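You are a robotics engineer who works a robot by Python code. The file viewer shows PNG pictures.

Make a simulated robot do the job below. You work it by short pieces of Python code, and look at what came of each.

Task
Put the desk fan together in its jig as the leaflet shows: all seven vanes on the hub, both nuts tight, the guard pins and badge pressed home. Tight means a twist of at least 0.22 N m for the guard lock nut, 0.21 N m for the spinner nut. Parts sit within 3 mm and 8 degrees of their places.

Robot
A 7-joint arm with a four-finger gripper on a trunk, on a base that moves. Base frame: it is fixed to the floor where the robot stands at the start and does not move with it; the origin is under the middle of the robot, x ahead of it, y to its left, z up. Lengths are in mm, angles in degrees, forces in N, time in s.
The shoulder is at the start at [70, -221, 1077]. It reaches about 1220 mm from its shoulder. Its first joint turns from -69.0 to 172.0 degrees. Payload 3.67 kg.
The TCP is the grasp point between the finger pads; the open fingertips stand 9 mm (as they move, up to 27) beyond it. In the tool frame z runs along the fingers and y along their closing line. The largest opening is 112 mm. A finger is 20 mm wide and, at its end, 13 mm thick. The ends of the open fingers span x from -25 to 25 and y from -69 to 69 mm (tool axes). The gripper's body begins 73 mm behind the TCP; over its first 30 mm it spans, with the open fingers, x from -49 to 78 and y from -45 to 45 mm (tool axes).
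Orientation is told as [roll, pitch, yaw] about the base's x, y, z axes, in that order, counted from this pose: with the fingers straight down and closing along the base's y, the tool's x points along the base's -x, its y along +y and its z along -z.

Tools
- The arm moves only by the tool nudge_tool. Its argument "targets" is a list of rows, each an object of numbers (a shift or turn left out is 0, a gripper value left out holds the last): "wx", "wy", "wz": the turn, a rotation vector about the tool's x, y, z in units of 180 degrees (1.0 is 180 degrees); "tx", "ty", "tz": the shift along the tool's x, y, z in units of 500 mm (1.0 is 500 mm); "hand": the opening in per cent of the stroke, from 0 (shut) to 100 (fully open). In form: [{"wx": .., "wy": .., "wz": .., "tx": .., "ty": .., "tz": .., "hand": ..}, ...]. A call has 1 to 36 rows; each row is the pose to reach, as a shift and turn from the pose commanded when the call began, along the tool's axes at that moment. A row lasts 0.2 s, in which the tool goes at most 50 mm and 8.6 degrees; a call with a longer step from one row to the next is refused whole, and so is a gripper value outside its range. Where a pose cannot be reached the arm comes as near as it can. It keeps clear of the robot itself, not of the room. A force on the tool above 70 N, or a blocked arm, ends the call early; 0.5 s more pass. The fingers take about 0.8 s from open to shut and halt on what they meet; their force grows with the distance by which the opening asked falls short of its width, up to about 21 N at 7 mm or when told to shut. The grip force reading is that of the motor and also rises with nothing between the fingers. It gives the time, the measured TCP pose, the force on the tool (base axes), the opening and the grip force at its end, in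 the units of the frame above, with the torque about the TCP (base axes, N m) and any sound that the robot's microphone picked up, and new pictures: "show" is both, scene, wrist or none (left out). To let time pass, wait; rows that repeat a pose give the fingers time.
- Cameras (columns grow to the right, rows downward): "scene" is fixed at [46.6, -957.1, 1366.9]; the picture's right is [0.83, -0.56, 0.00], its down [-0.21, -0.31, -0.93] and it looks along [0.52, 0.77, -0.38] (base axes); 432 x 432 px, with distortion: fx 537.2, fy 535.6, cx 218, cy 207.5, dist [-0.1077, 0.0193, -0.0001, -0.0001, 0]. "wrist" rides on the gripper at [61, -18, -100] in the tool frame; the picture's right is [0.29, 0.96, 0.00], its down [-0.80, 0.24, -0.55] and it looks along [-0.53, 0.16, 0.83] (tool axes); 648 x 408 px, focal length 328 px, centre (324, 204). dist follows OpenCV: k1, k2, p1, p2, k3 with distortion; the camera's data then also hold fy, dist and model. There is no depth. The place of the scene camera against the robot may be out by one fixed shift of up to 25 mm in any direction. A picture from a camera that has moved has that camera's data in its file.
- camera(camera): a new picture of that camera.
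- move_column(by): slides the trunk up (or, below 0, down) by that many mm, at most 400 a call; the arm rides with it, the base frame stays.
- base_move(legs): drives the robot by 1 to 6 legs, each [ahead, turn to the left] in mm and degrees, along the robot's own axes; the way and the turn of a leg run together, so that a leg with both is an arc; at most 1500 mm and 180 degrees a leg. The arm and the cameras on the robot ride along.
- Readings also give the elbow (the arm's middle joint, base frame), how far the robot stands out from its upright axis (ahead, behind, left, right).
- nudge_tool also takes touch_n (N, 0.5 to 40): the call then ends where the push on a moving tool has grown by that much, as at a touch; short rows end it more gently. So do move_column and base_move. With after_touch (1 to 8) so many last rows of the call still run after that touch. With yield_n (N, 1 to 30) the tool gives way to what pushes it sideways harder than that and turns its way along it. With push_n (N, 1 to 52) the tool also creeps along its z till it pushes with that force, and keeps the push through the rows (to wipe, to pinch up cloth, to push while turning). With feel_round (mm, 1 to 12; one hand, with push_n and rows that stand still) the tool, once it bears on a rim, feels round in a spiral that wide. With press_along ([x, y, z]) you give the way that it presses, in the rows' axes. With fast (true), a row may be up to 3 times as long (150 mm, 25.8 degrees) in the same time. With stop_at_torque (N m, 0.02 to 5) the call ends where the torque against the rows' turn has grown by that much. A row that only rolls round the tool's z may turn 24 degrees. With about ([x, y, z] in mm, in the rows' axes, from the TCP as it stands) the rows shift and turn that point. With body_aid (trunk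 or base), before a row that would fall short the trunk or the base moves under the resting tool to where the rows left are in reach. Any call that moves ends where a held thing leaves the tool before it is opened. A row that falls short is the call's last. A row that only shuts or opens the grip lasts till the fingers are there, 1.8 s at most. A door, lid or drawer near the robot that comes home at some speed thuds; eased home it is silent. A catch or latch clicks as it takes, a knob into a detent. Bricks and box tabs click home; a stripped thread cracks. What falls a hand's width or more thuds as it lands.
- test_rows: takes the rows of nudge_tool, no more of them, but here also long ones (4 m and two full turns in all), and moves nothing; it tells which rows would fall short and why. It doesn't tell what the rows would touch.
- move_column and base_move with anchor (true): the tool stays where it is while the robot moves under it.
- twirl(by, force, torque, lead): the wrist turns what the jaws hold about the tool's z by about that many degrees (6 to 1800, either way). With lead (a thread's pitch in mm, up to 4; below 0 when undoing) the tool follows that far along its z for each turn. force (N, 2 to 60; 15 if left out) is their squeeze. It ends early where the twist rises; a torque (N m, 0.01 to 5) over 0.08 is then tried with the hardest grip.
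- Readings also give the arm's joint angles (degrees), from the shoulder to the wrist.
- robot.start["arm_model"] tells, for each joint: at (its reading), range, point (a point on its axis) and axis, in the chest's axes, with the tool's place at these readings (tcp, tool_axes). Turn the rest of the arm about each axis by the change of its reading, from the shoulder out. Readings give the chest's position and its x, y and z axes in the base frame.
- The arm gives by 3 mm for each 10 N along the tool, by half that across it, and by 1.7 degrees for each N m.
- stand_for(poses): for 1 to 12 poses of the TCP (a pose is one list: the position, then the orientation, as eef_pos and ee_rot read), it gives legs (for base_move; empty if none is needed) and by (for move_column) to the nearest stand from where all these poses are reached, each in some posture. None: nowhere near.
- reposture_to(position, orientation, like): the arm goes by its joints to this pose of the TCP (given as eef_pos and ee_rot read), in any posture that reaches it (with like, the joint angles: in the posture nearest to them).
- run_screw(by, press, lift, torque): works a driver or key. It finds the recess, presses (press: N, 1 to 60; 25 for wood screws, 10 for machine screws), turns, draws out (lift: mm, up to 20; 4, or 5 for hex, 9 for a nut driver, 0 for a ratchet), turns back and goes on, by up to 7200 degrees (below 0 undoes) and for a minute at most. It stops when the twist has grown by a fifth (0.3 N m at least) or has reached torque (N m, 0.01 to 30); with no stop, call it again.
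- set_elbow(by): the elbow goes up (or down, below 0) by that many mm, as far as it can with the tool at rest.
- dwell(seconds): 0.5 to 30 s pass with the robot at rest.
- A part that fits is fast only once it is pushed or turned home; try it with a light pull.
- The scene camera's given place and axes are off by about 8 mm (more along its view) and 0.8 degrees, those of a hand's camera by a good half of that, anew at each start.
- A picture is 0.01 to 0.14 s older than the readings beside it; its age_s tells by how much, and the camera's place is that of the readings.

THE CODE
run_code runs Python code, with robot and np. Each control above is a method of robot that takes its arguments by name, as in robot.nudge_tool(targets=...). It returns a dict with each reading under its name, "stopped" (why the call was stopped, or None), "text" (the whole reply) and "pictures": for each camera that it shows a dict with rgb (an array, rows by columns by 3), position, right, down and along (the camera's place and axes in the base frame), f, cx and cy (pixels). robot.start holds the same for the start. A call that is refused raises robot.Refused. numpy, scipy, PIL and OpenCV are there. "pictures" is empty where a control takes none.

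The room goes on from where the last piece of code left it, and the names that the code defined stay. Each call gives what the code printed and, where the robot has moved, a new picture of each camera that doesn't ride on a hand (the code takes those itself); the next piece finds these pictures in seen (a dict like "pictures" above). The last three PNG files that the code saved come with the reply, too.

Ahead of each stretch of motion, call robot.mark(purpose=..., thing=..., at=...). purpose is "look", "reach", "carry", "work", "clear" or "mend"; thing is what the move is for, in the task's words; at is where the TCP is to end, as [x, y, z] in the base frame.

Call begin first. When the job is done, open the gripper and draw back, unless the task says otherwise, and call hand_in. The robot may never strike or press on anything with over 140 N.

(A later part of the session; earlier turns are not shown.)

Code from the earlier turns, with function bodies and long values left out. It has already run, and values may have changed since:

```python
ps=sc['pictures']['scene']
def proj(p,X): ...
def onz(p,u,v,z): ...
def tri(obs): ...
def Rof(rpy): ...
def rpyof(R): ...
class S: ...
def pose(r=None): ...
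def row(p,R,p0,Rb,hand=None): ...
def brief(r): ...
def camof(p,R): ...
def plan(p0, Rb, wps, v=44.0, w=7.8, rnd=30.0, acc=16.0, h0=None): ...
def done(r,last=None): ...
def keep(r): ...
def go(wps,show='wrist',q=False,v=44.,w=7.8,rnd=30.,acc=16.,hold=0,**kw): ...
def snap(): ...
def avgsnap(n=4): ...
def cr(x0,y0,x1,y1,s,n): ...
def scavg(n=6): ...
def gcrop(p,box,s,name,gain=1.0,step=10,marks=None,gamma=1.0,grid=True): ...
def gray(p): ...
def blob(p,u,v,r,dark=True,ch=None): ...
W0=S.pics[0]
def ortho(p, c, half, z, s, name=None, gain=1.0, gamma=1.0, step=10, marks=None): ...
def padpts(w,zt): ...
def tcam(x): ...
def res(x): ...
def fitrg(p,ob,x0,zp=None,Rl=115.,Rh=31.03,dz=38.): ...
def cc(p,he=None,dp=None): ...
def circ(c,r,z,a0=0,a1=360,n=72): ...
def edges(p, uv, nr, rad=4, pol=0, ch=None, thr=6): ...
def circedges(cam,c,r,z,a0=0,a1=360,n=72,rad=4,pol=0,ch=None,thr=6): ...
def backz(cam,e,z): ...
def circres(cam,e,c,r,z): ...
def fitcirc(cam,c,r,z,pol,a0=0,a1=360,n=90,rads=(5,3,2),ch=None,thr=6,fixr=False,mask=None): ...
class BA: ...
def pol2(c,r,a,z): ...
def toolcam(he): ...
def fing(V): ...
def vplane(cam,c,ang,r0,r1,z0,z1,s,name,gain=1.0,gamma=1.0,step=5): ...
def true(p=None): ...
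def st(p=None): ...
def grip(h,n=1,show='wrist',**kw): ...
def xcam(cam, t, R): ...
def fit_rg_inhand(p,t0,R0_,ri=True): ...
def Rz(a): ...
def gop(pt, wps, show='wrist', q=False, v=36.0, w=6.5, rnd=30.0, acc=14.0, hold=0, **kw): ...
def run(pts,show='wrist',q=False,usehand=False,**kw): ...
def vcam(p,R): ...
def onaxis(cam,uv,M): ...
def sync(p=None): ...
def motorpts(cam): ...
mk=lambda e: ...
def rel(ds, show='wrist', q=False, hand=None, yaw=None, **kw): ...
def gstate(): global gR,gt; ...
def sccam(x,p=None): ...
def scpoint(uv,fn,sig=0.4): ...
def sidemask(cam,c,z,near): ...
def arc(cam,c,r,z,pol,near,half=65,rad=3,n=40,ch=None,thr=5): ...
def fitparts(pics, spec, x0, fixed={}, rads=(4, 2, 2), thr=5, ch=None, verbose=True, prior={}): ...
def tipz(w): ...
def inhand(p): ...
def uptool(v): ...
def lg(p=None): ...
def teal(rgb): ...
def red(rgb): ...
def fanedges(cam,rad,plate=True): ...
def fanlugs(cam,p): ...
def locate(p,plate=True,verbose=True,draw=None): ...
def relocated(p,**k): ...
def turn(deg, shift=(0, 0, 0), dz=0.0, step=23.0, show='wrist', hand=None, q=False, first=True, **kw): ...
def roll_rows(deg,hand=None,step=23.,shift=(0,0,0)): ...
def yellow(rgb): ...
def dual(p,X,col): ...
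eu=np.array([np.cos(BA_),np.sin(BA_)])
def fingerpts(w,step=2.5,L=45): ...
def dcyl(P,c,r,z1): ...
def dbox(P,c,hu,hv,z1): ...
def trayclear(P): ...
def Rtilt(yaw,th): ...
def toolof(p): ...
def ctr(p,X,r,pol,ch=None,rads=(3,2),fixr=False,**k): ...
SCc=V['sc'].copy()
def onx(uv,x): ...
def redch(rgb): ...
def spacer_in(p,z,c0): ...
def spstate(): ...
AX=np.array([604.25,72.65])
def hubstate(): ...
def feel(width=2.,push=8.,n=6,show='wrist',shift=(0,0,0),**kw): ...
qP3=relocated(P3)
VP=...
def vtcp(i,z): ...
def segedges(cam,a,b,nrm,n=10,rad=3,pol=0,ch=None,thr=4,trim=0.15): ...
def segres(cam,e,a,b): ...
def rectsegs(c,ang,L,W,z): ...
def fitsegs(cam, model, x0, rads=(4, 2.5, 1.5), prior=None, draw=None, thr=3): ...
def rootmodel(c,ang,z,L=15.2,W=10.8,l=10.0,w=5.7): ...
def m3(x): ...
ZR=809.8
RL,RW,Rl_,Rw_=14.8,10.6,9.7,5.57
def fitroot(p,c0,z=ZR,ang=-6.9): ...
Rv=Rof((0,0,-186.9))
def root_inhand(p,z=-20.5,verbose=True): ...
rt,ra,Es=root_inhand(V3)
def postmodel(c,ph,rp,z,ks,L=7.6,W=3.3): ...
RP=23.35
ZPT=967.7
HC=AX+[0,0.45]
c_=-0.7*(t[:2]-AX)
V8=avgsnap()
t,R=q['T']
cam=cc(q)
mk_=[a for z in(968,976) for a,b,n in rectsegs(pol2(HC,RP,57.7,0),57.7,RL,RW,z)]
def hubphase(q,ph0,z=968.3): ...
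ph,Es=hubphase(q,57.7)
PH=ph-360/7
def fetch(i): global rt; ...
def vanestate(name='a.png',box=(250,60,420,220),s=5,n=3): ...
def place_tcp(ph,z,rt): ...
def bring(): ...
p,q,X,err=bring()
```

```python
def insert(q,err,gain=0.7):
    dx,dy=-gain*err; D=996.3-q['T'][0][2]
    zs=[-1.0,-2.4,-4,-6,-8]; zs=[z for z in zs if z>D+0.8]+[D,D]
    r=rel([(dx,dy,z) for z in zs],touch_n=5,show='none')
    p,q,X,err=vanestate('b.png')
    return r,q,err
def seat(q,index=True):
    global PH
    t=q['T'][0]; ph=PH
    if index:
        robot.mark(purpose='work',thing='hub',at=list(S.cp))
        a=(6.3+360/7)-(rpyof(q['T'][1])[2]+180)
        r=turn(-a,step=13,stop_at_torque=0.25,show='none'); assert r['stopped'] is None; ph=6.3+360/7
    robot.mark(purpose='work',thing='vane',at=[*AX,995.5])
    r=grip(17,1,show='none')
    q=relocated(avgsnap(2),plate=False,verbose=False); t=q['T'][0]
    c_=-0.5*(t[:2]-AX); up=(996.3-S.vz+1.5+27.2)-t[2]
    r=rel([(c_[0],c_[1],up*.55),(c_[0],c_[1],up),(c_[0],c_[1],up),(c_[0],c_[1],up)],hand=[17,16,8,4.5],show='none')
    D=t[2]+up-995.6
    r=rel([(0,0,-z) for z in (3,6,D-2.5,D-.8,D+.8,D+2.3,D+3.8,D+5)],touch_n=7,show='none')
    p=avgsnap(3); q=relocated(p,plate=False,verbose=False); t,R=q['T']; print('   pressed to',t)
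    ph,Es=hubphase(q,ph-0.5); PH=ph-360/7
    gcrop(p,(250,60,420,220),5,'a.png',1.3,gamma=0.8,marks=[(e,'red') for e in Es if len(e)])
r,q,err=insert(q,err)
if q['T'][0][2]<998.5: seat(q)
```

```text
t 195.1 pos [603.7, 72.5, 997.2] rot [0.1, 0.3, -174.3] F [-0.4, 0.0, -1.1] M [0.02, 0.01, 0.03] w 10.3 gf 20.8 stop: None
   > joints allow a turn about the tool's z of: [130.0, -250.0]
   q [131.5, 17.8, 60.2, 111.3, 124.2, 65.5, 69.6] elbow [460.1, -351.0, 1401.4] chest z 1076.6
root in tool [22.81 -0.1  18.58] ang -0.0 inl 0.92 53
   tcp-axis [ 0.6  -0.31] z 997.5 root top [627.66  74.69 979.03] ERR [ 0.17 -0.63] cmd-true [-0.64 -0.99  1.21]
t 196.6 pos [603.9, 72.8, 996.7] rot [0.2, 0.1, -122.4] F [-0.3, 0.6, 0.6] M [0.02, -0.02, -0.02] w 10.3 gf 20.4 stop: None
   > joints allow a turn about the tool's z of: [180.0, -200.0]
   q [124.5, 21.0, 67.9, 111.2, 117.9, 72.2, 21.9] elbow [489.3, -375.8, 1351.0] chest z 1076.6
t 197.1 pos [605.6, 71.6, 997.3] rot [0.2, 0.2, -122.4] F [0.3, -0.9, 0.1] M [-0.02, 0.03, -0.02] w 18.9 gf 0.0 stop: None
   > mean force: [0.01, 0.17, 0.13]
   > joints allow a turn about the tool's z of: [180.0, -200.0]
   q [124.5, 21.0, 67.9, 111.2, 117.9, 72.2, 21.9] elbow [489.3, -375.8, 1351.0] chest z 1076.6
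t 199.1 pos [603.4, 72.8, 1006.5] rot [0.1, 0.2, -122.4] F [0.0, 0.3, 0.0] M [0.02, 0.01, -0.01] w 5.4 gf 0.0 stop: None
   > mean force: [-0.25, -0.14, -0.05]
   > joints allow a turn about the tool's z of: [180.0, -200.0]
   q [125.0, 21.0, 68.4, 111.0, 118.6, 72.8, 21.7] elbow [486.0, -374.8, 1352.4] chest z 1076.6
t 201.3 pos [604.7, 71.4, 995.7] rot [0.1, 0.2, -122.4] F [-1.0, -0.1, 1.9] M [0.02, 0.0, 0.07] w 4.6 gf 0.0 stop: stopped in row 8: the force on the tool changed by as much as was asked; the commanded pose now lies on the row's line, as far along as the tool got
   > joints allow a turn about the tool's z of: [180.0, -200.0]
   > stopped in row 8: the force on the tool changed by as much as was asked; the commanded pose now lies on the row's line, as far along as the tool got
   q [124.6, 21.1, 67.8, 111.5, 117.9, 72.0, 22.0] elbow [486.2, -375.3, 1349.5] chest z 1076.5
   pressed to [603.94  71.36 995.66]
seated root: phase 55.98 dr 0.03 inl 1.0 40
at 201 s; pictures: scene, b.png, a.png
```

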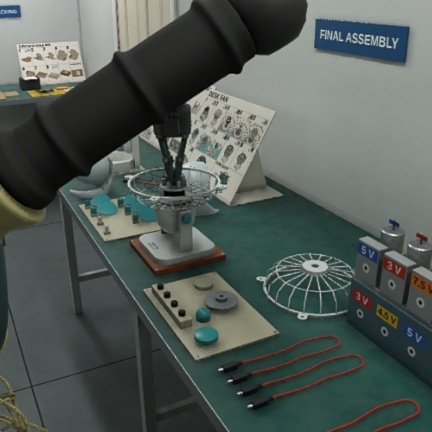

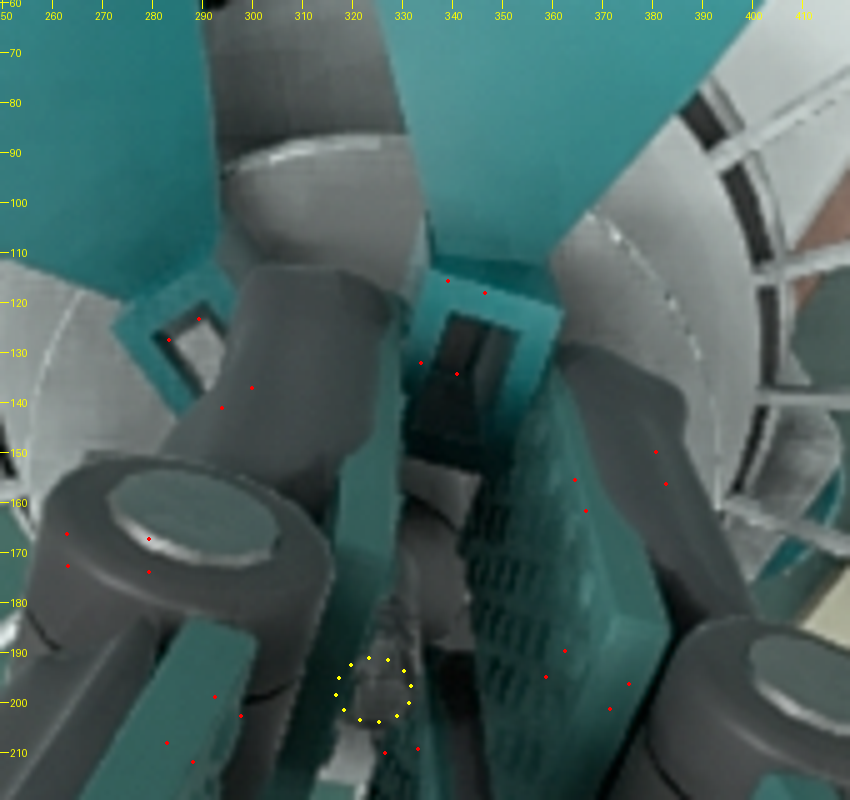

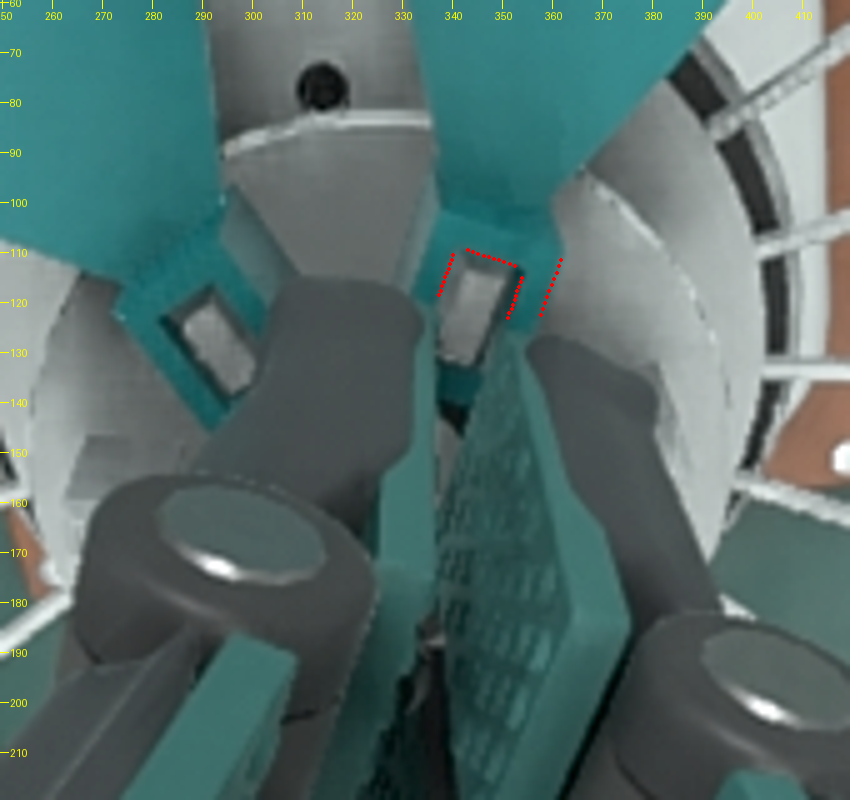

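```python
def fetch(i):
    global rt
    robot.mark(purpose='reach',thing='vane',at=list(vtcp(i,830.3)))
    S.cp=true()[0]*0.7+S.cp*0.3; p0=S.cp.copy(); h=vtcp(i,850)
    mid=np.array([h[0]+0.25*(p0[0]-h[0]),max(h[1]-0.35*(h[1]-p0[1]),min(h[1]-20,235)),1025])
    r=go([(p0+[0,0,46],S.cR,12),(mid,Rof((0,0,-172)),20),(h+[0,0,75],Rv,20),(h,Rv,20)],rnd=24,w=8.3,acc=14,hold=1,show='none')
    assert r['stopped'] is None
    p=avgsnap(3); x,Es=fitroot(p,VP[i]); t,R=true(p); print('   cmd-true',S.cp-t)
    assert np.linalg.norm(x[:2]-VP[i][:2])<4
    tg=np.array([*(x[:2]-RP*eu),ZR-6+26.8]); S.cp=0.35*t+0.65*S.cp
    r=go([(tg+[0,0,9],Rv),(tg,Rv)],v=9,acc=5,rnd=5,hold=1,show='none')
    p=avgsnap(3); x,Es=fitroot(p,x); t,R=true(p); v=R.T@(np.array([*x[:2],ZR])-t); print('   root in tool',v,'cmd-true',S.cp-t)
    gcrop(p,(270,50,430,220),4,'c.png',1.3,marks=[(e,'red') for e in Es if len(e)])
    assert abs(v[1])<3 and abs(v[0]-RP)<2.5 and abs(v[2]-20.7)<2.5
    dz=np.clip(20.7-v[2],-1.5,1.5)*0.7 if abs(20.7-v[2])>0.9 else 0.
    d=R@np.array([0.5*(v[0]-RP),0.7*v[1],0]); d[2]=dz
    r=rel([d]*4,hand=[12,6,0,0],show='none'); assert 9<r['gripper_width']<12
    p=avgsnap(3); t2,R=true(p); S.vz=0.5*(v[2]+dz)+0.5*(t2[2]-ZR); print('   depth',S.vz)
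    robot.mark(purpose='carry',thing='vane',at=[*AX,996])
    r=rel([(0,0,3),(0,0,8),(0,0,15),(0,0,24)],touch_n=15,show='none'); assert r['stopped'] is None
    p=avgsnap(3); rt,ra,Es=root_inhand(p,z=-S.vz)
def brief(r):
    print('t',r['clock'],'pos',r['eef_pos'],'rot',r['ee_rot'],'F',r['ft_force'],'M',r['moment'],'w',r['gripper_width'],'gf',r['grip_force'],'STOP:' if r['stopped'] else '',(r['stopped'] or '')[:90])
    known=('clock','eef_pos','ee_rot','ft_force','moment','gripper_width','grip_force','joint angles','elbow','trunk travel','robot x','stands out','chest','joints allow','stopped in','mean force')
    for l in r['text'].split('\n'):
        if not l.startswith(known): print('   >',l)
fetch(2); p,q,X,err=bring()
```

```text
t 204.8 pos [494.1, 384.7, 846.6] rot [0.1, 0.0, 173.2] F [-1.3, 0.3, 0.2] M [-0.02, 0.0, -0.02] w 21.7 gf 0.0  
root [516.59 378.68  -6.75] inl 0.99 79
   cmd-true [-0.41 -2.42  3.23]
t 205.9 pos [494.0, 381.4, 829.5] rot [0.1, 0.0, 173.2] F [0.7, 0.0, -0.2] M [-0.01, -0.01, -0.05] w 21.7 gf 0.1  
root [517.02 378.46  -6.58] inl 0.83 78
   root in tool [23.55 -0.08 19.66] cmd-true [-0.23  0.16  1.16]
t 207.3 pos [493.0, 381.6, 831.3] rot [0.2, -0.1, 173.2] F [-0.2, 0.2, 0.5] M [-0.03, 0.03, 0.0] w 10.2 gf 19.9  
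   depth 20.92518341377236
t 208.8 pos [492.1, 381.8, 855.2] rot [0.1, -0.1, 173.2] F [0.2, -0.8, -0.3] M [-0.02, 0.0, -0.01] w 10.2 gf 19.8  
root in tool [24.26 -0.25 20.93] ang 0.79 inl 0.96 54
t 212.0 pos [605.5, 74.3, 1018.6] rot [0.4, -0.1, -175.6] F [-0.1, 0.4, -0.5] M [-0.01, -0.02, 0.0] w 10.2 gf 19.4  
root in tool [24.24 -0.23 20.93] ang -0.43 inl 0.94 54
   tcp-axis [0.29 1.28] z 1018.4 root top [628.68  75.9  997.46] ERR [1.16 0.95] cmd-true [-1.18 -1.15  0.6 ]
t 213.1 pos [603.6, 72.2, 1009.8] rot [0.4, -0.1, -175.6] F [-0.8, 0.6, 0.0] M [-0.01, 0.03, -0.03] w 10.2 gf 20.0  
root in tool [24.24 -0.18 20.93] ang -0.13 inl 0.93 54
   tcp-axis [-0.8   0.18] z 1009.7 root top [627.59  74.73 988.72] ERR [ 0.06 -0.23] cmd-true [-0.73 -0.57 -0.44]
at 213 s; pictures: scene, c.png, b.png, a.png
```

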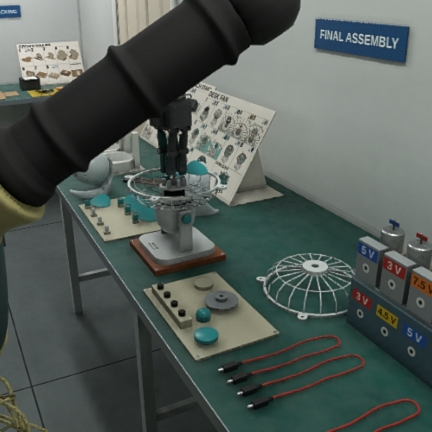

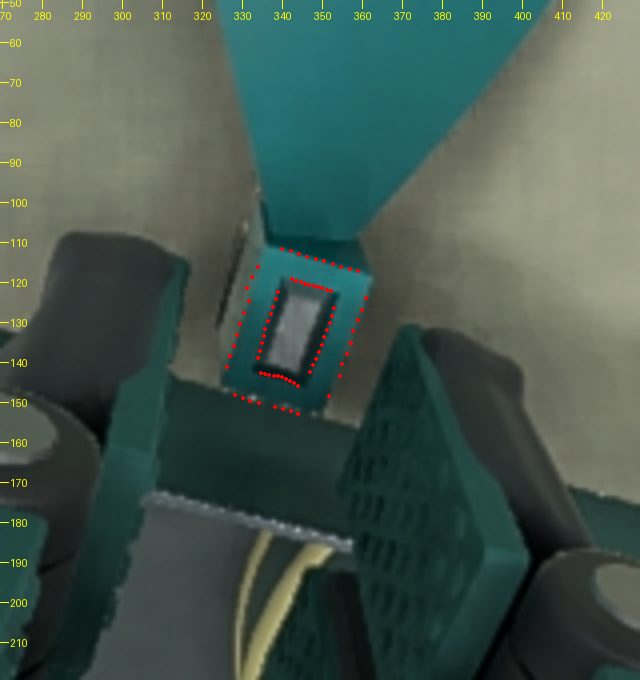

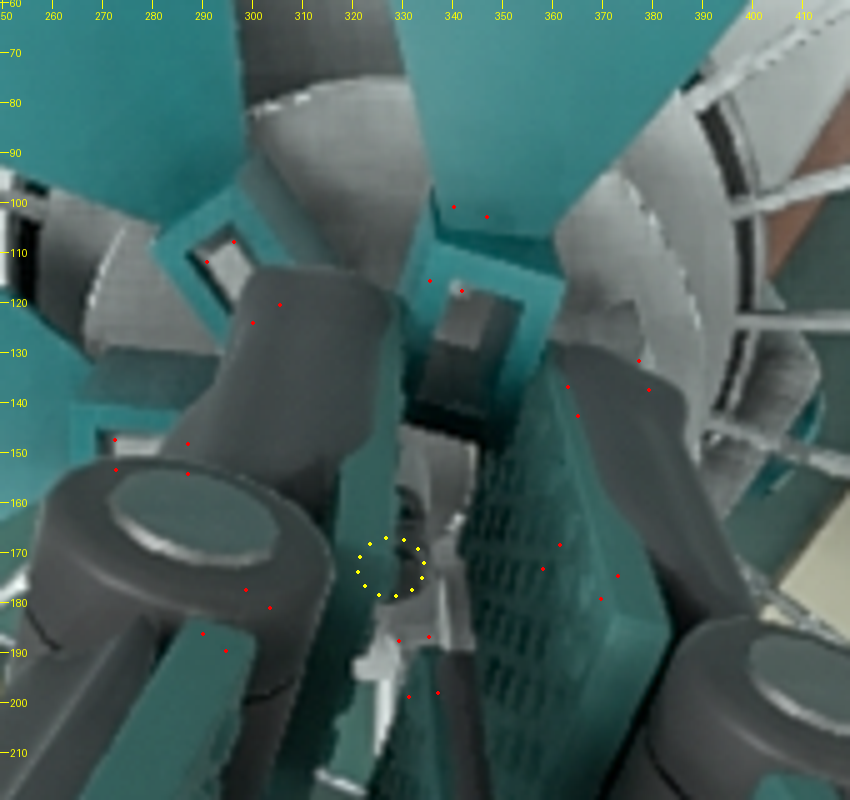

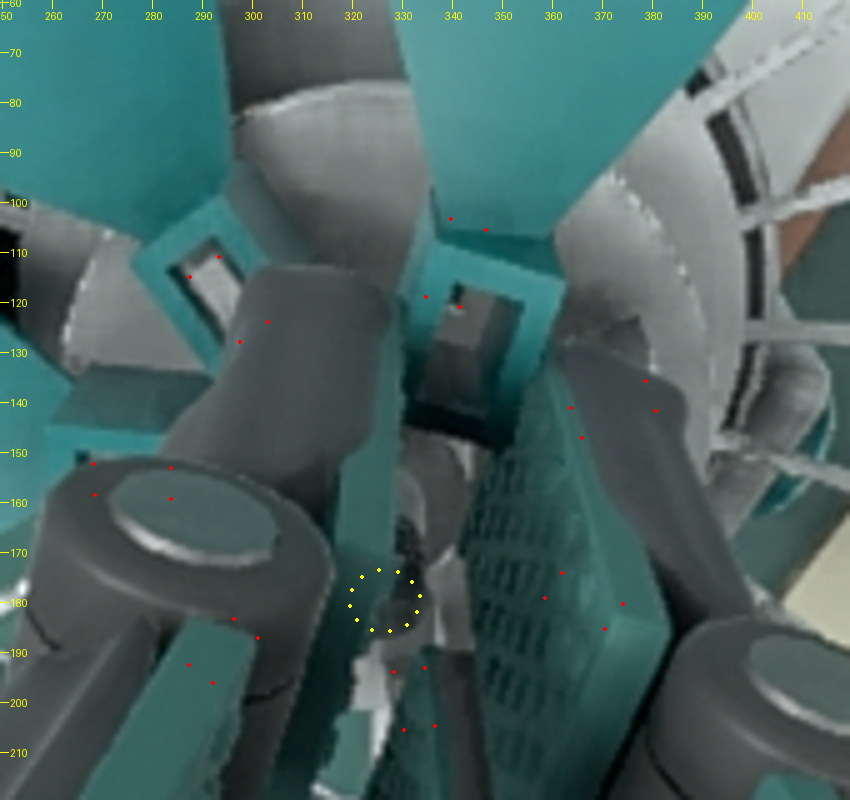

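```python
r,q,err=insert(q,err)
if q['T'][0][2]<998.5: seat(q)
```

```text
t 214.7 pos [604.6, 74.2, 997.3] rot [0.4, -0.1, -175.6] F [-0.6, 0.2, 0.7] M [0.01, 0.01, -0.04] w 10.2 gf 20.0  
root in tool [24.23 -0.15 20.93] ang 0.05 inl 0.94 53
   tcp-axis [-0.55  0.84] z 996.8 root top [627.83  75.38 975.85] ERR [0.3  0.43] cmd-true [-1.02 -1.07 -0.94]
t 216.6 pos [603.4, 71.8, 997.9] rot [0.0, -0.3, -122.3] F [-0.3, -0.1, 0.2] M [-0.03, -0.01, -0.01] w 10.2 gf 19.6  
t 217.2 pos [603.5, 71.5, 998.0] rot [0.0, -0.3, -122.3] F [-0.3, 0.7, 1.6] M [-0.01, -0.02, 0.0] w 18.6 gf 0.1  
t 219.2 pos [604.0, 72.5, 1004.0] rot [-0.1, -0.3, -122.4] F [0.3, -0.2, 0.3] M [0.02, 0.03, 0.01] w 5.5 gf 0.0  
t 221.3 pos [604.9, 72.8, 995.4] rot [-0.1, -0.3, -122.4] F [0.3, -0.3, 0.2] M [-0.02, 0.03, -0.01] w 4.4 gf 0.0 STOP: stopped in row 8: the force on the tool changed by as much as was asked; the commanded pos
   pressed to [604.17  72.4  995.64]
seated root: phase 59.88 dr 0.17 inl 1.0 39
at 222 s; pictures: scene, b.png, a.png
```

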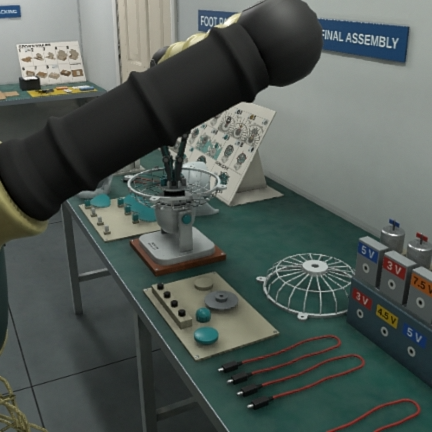

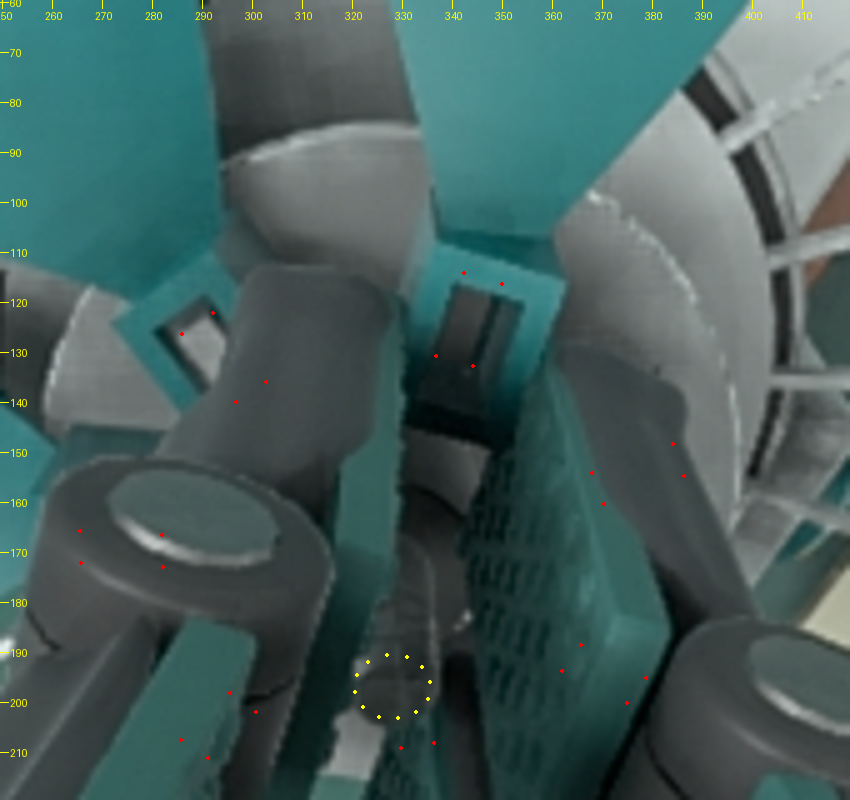

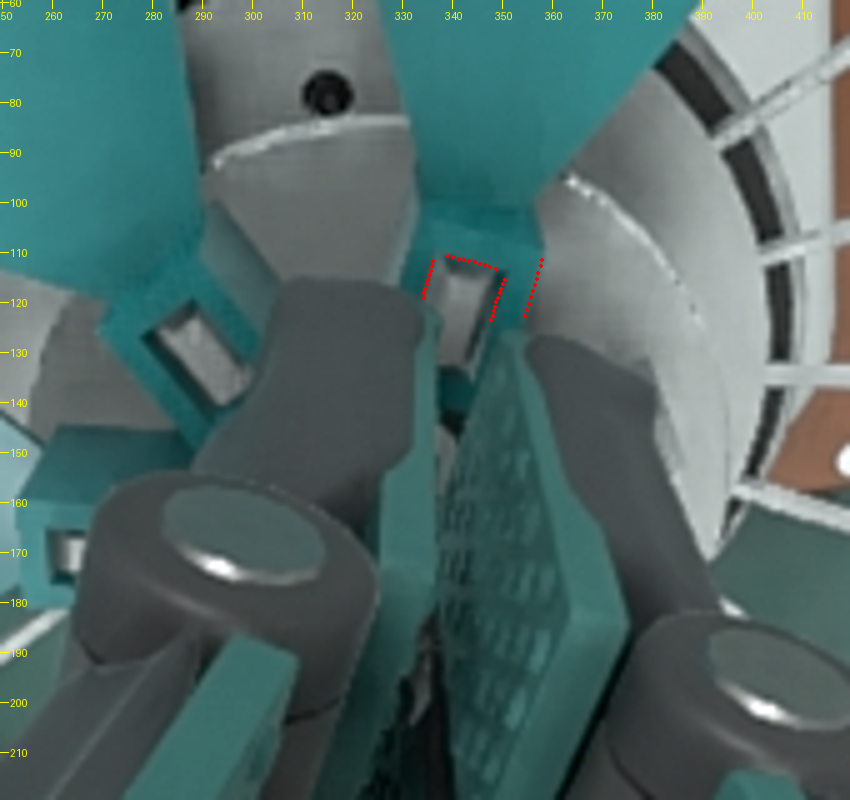

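```python
cs=sccam(SCc,ps)
for uv in ((212,574),(270,597),(320,580)): print(onz(cs,uv[0]/3,uv[1]/3,781))
print(tri([(cs,275/3,505/3),(cc(W0),1125/2,490/2)]))
cam=cc(qP3)
for z in (820,860,900,940): print(z,onz(cam,632,228,z))
print(onz(cc(W0),1115/2,415/2,785),onz(cc(W0),1050/2,405/2,785))
print(robot.test_rows(targets=[row(vtcp(3,830),Rv,S.cp,S.cR),row(vtcp(6,830),Rv,S.cp,S.cR)])['text'])
gcrop(W0,(470,170,648,300),7,'a.png')
```

```text
[530.74 607.36 781.  ]
[557.12 511.04 781.  ]
[617.81 527.66 781.  ]
(array([590.1 , 621.25, 835.51]), [19.97, 19.97])
820 [598.   472.16 820.  ]
860 [596.   422.32 860.  ]
900 [594.   372.49 900.  ]
940 [592.   322.65 940.  ]
[528.59 615.78 785.  ] [535.88 556.72 785.  ]
every row is in reach
at 223 s; pictures: scene, a.png
```

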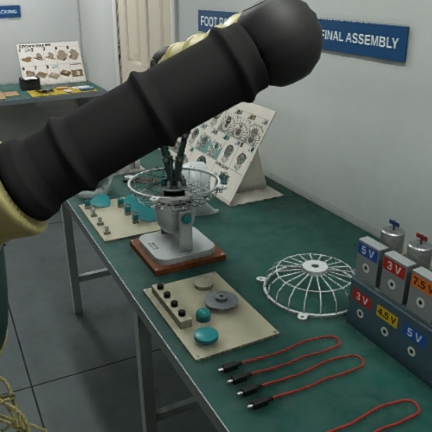

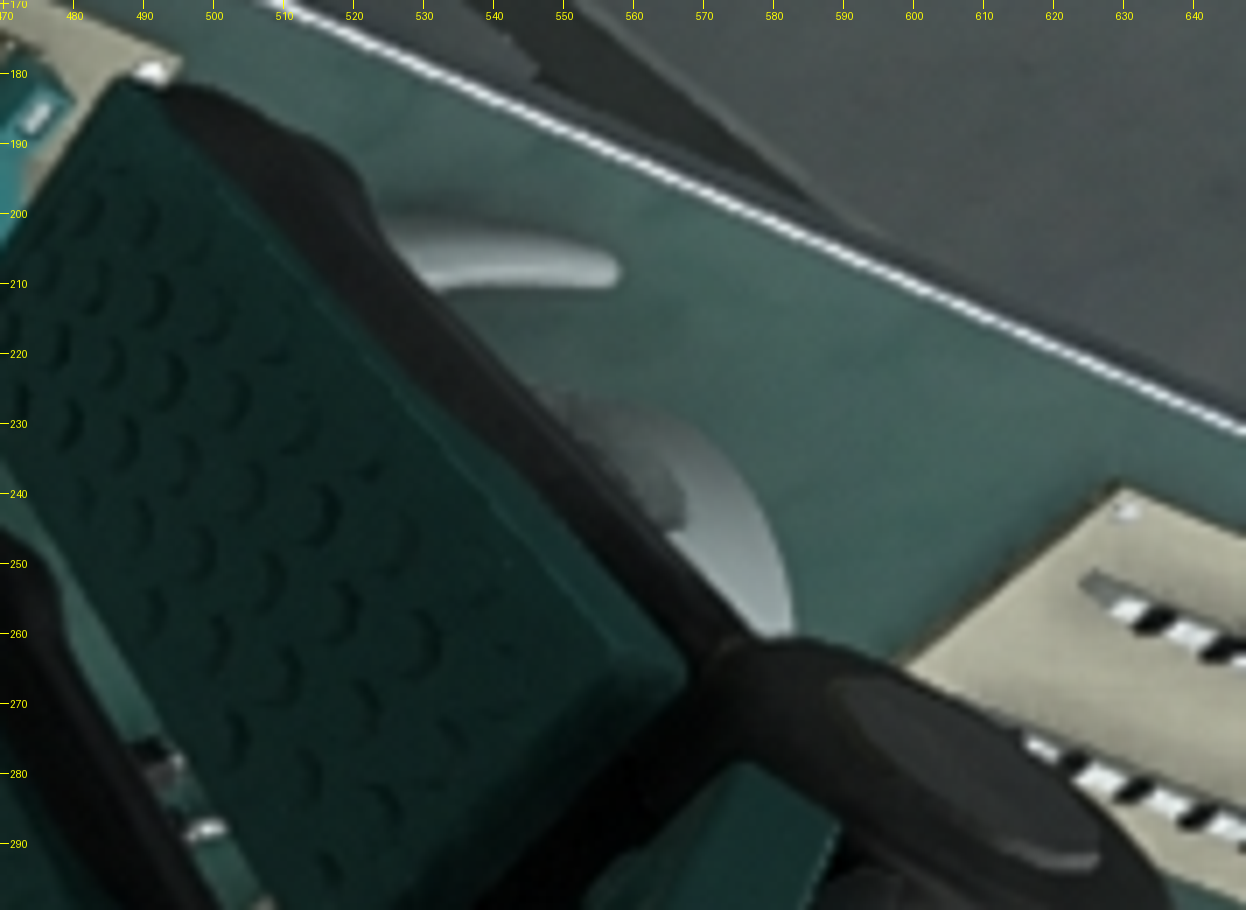

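```python
import inspect
print(PH,AX,HC,RP,ZPT,ZR)
print(VP)
print(S.cp,rpyof(S.cR),S.hand)
```

```text
8.45570794123266 [604.25  72.65] [604.25  73.1 ] 23.35 967.7 809.8
[[501.85 252.   806.2 ]
 [509.24 315.87 806.2 ]
 [516.64 379.85 806.2 ]
 [524.06 443.92 806.2 ]
 [593.58 273.9  806.2 ]
 [600.97 337.78 806.2 ]
 [608.4  402.05 806.2 ]]
[604.9  72.8 995.4] [  -0.1   -0.3 -122.4] 4.5
at 223 s; pictures: none, as the robot has not moved
```

```python
ps2=scavg()
from PIL import Image
im=Image.fromarray(np.clip(ps2['rgb'],0,255).astype(np.uint8)).resize((1296,1296),Image.LANCZOS); im.save('a.png')
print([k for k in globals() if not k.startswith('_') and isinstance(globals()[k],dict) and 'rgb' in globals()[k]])
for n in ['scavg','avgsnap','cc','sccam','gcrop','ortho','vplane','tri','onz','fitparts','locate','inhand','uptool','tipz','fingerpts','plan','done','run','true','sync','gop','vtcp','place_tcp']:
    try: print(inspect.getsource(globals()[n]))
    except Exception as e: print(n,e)
```

```text
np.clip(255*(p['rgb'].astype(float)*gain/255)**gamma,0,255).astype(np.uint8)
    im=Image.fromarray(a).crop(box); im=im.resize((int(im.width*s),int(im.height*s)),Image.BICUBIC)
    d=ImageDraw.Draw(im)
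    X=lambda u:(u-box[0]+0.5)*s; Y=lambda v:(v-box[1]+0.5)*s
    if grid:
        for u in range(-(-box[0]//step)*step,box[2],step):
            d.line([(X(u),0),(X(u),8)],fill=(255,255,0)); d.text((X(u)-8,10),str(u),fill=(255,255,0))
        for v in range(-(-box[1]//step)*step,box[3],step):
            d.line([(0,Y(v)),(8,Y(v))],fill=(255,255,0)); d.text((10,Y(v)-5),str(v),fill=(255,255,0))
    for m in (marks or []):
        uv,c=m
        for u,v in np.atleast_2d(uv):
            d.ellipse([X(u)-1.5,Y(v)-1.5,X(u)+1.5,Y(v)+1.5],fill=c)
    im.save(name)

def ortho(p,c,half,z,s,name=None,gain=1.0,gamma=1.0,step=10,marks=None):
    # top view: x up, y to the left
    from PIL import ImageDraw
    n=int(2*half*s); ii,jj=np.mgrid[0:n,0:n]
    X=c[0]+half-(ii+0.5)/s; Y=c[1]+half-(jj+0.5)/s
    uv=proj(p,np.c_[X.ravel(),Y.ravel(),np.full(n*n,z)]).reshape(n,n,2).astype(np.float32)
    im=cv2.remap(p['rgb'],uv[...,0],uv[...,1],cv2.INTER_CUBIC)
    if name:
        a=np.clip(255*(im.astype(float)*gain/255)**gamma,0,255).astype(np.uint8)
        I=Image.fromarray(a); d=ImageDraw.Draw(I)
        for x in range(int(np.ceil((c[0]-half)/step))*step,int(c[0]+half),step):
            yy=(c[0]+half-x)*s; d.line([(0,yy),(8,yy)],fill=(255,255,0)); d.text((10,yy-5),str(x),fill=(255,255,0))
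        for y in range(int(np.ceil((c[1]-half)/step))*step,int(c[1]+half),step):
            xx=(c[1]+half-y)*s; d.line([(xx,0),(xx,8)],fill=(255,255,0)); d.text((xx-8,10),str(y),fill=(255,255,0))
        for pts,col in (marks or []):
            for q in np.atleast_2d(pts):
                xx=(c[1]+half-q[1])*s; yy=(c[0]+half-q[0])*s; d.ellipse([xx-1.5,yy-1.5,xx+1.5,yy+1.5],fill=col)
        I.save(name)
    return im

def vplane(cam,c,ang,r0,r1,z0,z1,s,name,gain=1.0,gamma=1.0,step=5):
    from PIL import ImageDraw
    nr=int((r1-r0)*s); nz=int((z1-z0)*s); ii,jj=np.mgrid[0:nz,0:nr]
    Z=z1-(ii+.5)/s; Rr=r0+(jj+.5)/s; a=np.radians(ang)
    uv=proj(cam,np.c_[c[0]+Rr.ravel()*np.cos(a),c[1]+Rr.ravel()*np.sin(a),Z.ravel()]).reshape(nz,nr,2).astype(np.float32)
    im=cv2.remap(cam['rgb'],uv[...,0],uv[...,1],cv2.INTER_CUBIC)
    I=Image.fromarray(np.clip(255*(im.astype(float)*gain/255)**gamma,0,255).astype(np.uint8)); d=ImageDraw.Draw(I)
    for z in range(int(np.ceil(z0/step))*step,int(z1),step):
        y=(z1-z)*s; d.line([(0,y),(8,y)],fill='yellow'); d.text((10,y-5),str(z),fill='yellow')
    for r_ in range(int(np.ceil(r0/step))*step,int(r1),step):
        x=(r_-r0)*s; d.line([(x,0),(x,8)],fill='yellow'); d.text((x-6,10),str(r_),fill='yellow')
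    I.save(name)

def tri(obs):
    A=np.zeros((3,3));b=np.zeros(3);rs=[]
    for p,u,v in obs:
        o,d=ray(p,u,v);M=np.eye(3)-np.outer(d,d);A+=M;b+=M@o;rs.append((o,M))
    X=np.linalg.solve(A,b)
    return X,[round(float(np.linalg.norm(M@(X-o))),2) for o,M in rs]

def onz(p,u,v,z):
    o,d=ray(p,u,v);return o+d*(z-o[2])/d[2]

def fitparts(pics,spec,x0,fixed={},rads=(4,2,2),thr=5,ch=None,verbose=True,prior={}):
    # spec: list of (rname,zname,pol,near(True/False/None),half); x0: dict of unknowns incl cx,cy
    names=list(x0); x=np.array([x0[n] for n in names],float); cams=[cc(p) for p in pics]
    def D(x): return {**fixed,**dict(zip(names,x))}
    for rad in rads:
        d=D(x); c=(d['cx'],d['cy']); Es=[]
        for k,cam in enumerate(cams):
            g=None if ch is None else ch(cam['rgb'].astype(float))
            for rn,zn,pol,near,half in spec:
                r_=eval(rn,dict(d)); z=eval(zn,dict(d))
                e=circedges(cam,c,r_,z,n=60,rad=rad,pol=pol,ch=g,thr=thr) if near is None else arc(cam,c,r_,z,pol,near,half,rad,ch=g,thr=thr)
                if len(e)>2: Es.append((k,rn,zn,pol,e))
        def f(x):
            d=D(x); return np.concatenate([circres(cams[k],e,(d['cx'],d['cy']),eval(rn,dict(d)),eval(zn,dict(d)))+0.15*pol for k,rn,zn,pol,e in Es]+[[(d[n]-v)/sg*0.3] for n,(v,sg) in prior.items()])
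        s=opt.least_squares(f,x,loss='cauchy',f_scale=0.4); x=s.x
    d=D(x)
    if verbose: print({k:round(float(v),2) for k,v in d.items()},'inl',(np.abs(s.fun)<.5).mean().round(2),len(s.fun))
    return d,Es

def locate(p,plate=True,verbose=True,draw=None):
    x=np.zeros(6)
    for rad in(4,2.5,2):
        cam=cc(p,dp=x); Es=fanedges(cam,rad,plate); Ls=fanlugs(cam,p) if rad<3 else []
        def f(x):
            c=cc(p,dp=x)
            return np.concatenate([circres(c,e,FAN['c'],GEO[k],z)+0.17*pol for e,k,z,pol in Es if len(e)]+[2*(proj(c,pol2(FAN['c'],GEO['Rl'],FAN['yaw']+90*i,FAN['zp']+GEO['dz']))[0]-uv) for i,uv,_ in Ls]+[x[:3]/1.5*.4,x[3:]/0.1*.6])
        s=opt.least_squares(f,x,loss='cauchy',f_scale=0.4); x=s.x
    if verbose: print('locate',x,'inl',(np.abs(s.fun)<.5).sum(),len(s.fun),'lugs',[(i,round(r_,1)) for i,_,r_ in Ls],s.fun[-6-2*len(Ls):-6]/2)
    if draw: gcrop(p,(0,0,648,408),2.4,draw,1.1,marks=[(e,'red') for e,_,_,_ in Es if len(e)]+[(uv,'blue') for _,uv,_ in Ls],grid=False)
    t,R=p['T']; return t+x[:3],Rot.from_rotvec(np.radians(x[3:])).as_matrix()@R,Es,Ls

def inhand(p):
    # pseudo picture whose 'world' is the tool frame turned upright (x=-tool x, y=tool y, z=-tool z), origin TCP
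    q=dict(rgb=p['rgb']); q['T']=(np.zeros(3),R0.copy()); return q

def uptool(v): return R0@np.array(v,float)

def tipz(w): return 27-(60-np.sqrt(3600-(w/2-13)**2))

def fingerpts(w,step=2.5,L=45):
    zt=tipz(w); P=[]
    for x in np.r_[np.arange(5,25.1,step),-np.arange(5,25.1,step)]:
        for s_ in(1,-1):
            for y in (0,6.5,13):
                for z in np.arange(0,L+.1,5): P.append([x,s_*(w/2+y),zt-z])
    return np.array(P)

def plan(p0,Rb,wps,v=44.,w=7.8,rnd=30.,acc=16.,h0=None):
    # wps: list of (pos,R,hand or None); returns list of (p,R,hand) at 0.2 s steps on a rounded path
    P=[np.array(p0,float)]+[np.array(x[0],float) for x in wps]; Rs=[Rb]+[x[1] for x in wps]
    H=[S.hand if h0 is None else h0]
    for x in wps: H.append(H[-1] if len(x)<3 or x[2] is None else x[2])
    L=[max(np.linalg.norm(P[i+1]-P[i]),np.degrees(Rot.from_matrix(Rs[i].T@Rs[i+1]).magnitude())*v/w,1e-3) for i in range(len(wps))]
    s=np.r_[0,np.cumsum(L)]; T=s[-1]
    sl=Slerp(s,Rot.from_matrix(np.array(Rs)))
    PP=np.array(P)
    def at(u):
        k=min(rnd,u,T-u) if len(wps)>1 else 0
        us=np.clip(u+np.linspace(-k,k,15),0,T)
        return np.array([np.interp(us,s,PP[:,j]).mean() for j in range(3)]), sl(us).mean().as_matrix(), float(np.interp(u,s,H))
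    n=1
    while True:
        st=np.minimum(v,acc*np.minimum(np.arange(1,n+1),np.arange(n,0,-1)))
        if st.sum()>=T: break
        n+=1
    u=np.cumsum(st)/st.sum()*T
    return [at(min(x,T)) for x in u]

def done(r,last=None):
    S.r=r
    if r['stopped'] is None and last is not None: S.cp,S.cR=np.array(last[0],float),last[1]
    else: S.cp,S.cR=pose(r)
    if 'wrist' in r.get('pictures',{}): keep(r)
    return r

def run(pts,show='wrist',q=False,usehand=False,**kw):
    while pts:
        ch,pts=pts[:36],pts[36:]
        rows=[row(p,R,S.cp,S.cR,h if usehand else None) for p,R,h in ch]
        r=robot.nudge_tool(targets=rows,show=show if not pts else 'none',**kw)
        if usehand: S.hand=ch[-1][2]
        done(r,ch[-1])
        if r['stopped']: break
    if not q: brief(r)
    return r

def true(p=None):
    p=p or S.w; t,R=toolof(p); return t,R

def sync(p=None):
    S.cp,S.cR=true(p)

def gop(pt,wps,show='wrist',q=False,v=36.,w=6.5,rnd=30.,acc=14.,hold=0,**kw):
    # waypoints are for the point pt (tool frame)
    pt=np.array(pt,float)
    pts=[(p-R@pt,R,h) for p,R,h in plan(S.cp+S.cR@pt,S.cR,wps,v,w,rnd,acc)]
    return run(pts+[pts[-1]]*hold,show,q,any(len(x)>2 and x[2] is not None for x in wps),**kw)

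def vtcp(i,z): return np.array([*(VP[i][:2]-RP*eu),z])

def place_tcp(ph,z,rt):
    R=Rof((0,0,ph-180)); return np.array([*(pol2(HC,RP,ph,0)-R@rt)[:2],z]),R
at 223 s; pictures: a.png
```

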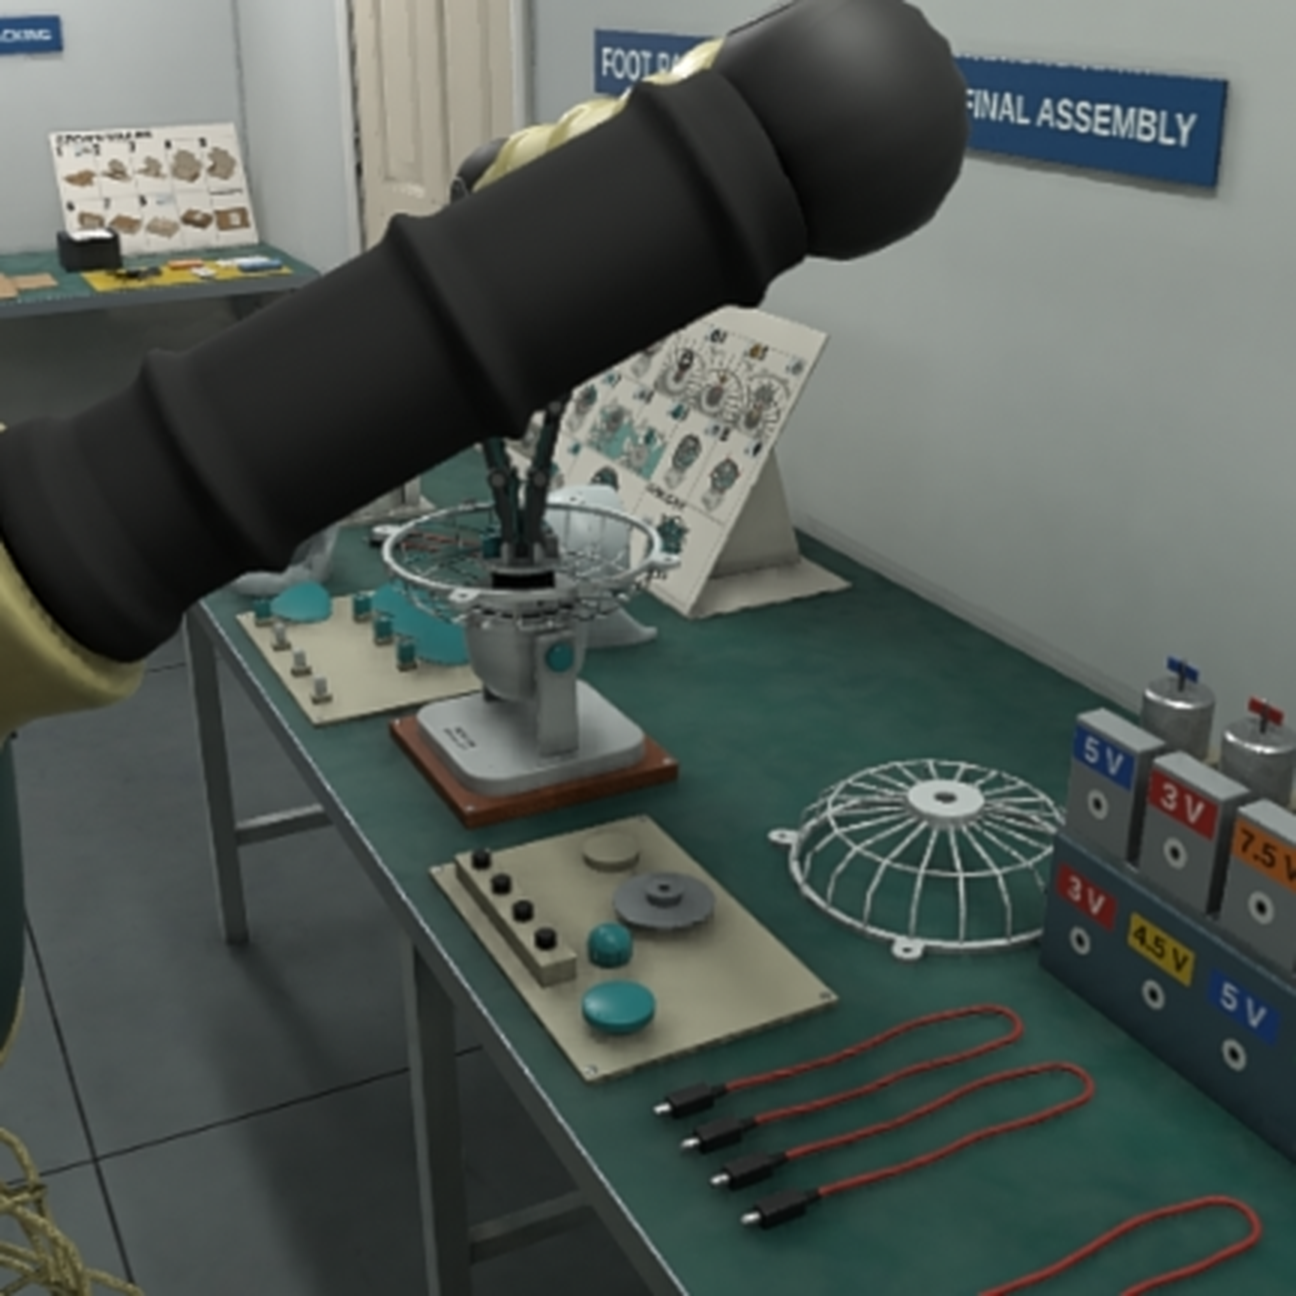

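View /tmp

```text
4.0K	/tmp
```

```python
def fetchA(i,zh=935):
    robot.mark(purpose='reach',thing='vane',at=list(vtcp(i,830.3)))
    S.cp=true()[0]*0.7+S.cp*0.3; p0=S.cp.copy(); h=vtcp(i,850)
    mid=np.array([h[0]+0.25*(p0[0]-h[0]),max(h[1]-0.35*(h[1]-p0[1]),min(h[1]-20,235)),1025])
    r=go([(p0+[0,0,46],S.cR,12),(mid,Rof((0,0,-172)),20),(np.array([h[0],h[1],zh+25]),Rv,20),(np.array([h[0],h[1],zh]),Rv,20)],rnd=24,w=8.3,acc=14,hold=1,show='none')
    assert r['stopped'] is None
    return avgsnap(3)
def fetchB(i):
    global rt
    h=vtcp(i,850)
    r=go([(h,Rv,20)],acc=14,v=34,hold=1,show='none'); assert r['stopped'] is None
    p=avgsnap(3); x,Es=fitroot(p,VP[i]); t,R=true(p); print('   cmd-true',S.cp-t)
    assert np.linalg.norm(x[:2]-VP[i][:2])<4
    tg=np.array([*(x[:2]-RP*eu),ZR-6+26.8]); S.cp=0.35*t+0.65*S.cp
    r=go([(tg+[0,0,9],Rv),(tg,Rv)],v=9,acc=5,rnd=5,hold=1,show='none')
    p=avgsnap(3); x,Es=fitroot(p,x); t,R=true(p); v=R.T@(np.array([*x[:2],ZR])-t); print('   root in tool',v,'cmd-true',S.cp-t)
    gcrop(p,(270,50,430,220),4,'c.png',1.3,marks=[(e,'red') for e in Es if len(e)])
    assert abs(v[1])<3 and abs(v[0]-RP)<2.5 and abs(v[2]-20.7)<2.5
    dz=np.clip(20.7-v[2],-1.5,1.5)*0.7 if abs(20.7-v[2])>0.9 else 0.
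    d=R@np.array([0.5*(v[0]-RP),0.7*v[1],0]); d[2]=dz
    r=rel([d]*4,hand=[12,6,0,0],show='none'); assert 9<r['gripper_width']<12
    p=avgsnap(3); t2,R=true(p); S.vz=0.5*(v[2]+dz)+0.5*(t2[2]-ZR); print('   depth',S.vz)
    robot.mark(purpose='carry',thing='vane',at=[*AX,996])
    r=rel([(0,0,3),(0,0,8),(0,0,15),(0,0,24)],touch_n=15,show='none'); assert r['stopped'] is None
    p=avgsnap(3); rt,ra,Es=root_inhand(p,z=-S.vz)
V3=fetchA(3)
gcrop(V3,(0,0,648,408),2.2,'a.png',1.2)
print(true(V3)[0], cc(V3)['position'])
```

```text
t 225.9 pos [497.7, 445.3, 935.6] rot [0.0, 0.1, 173.5] F [-0.8, 0.3, 0.0] M [0.02, -0.02, -0.02] w 23.1 gf 0.1  
[497.39 445.23 935.41] [ 564.94  457.26 1035.98]
at 226 s; pictures: scene, a.png
```

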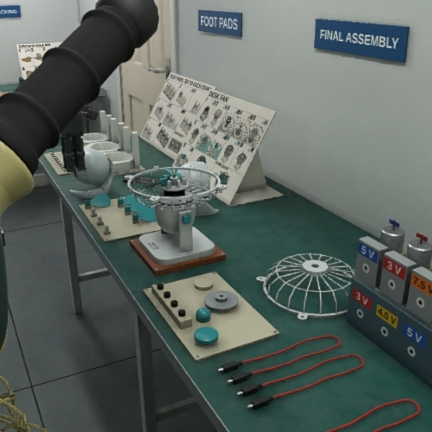

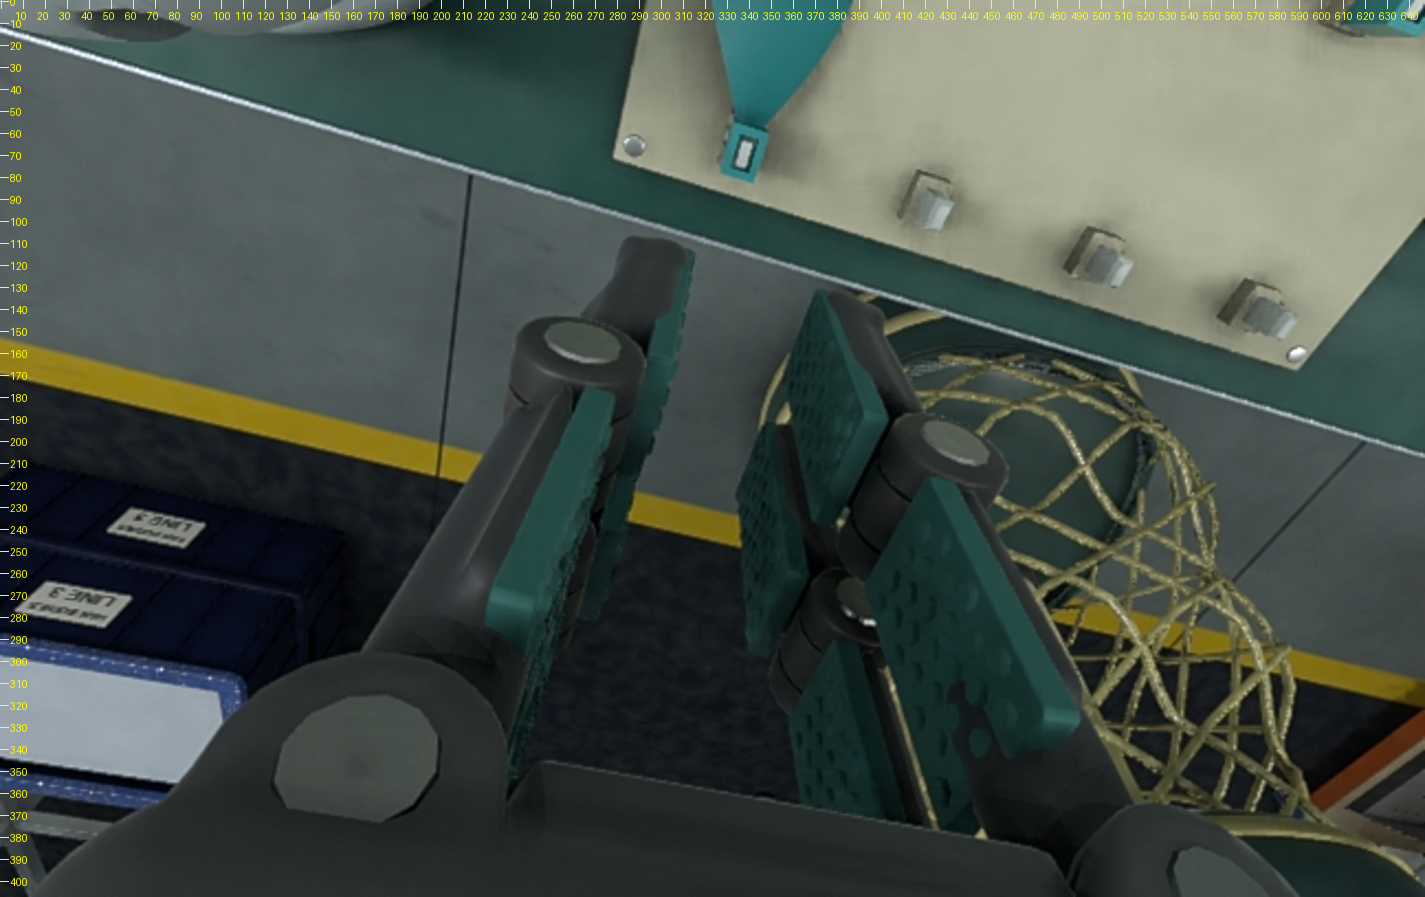

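```python
ps3=scavg(); cam=sccam(SCc,ps3)
c3=cc(V3)
print([onz(c3,u,v,785).round(0) for u,v in[(20,14),(60,18),(100,14),(140,15),(182,2)]])
t=vtcp(3,830.3)
body=np.array([[x,y,z] for x in(-49,78) for y in(-45,45) for z in(-73,-103)])
B=t+body@Rv.T; print(B.round(0))
C=t+Rv@np.array([61,-18,-100]); print(C)
gcrop(ps3,(40,100,170,230),9,'a.png',1.4,marks=[(proj(cam,B),'red'),(proj(cam,[C]),'yellow'),(proj(cam,[[580,y,782] for y in(480,500,520,540,560,580,600,620)]),'blue'),(proj(cam,[[580,560,z] for z in(800,820,840,860,880,900,920,940)]),'lime')])
gcrop(W0,(0,0,648,408),2,'b.png',1.2) if 'W0' in globals() else None
```

```text
[array([516., 656., 785.]), array([518., 630., 785.]), array([525., 603., 785.]), array([529., 577., 785.]), array([542., 549., 785.])]
[[458. 497. 903.]
 [458. 497. 933.]
 [447. 408. 903.]
 [447. 408. 933.]
 [584. 482. 903.]
 [584. 482. 933.]
 [573. 393. 903.]
 [573. 393. 933.]]
[563.58 457.14 930.3 ]
at 226 s; pictures: a.png, b.png
```

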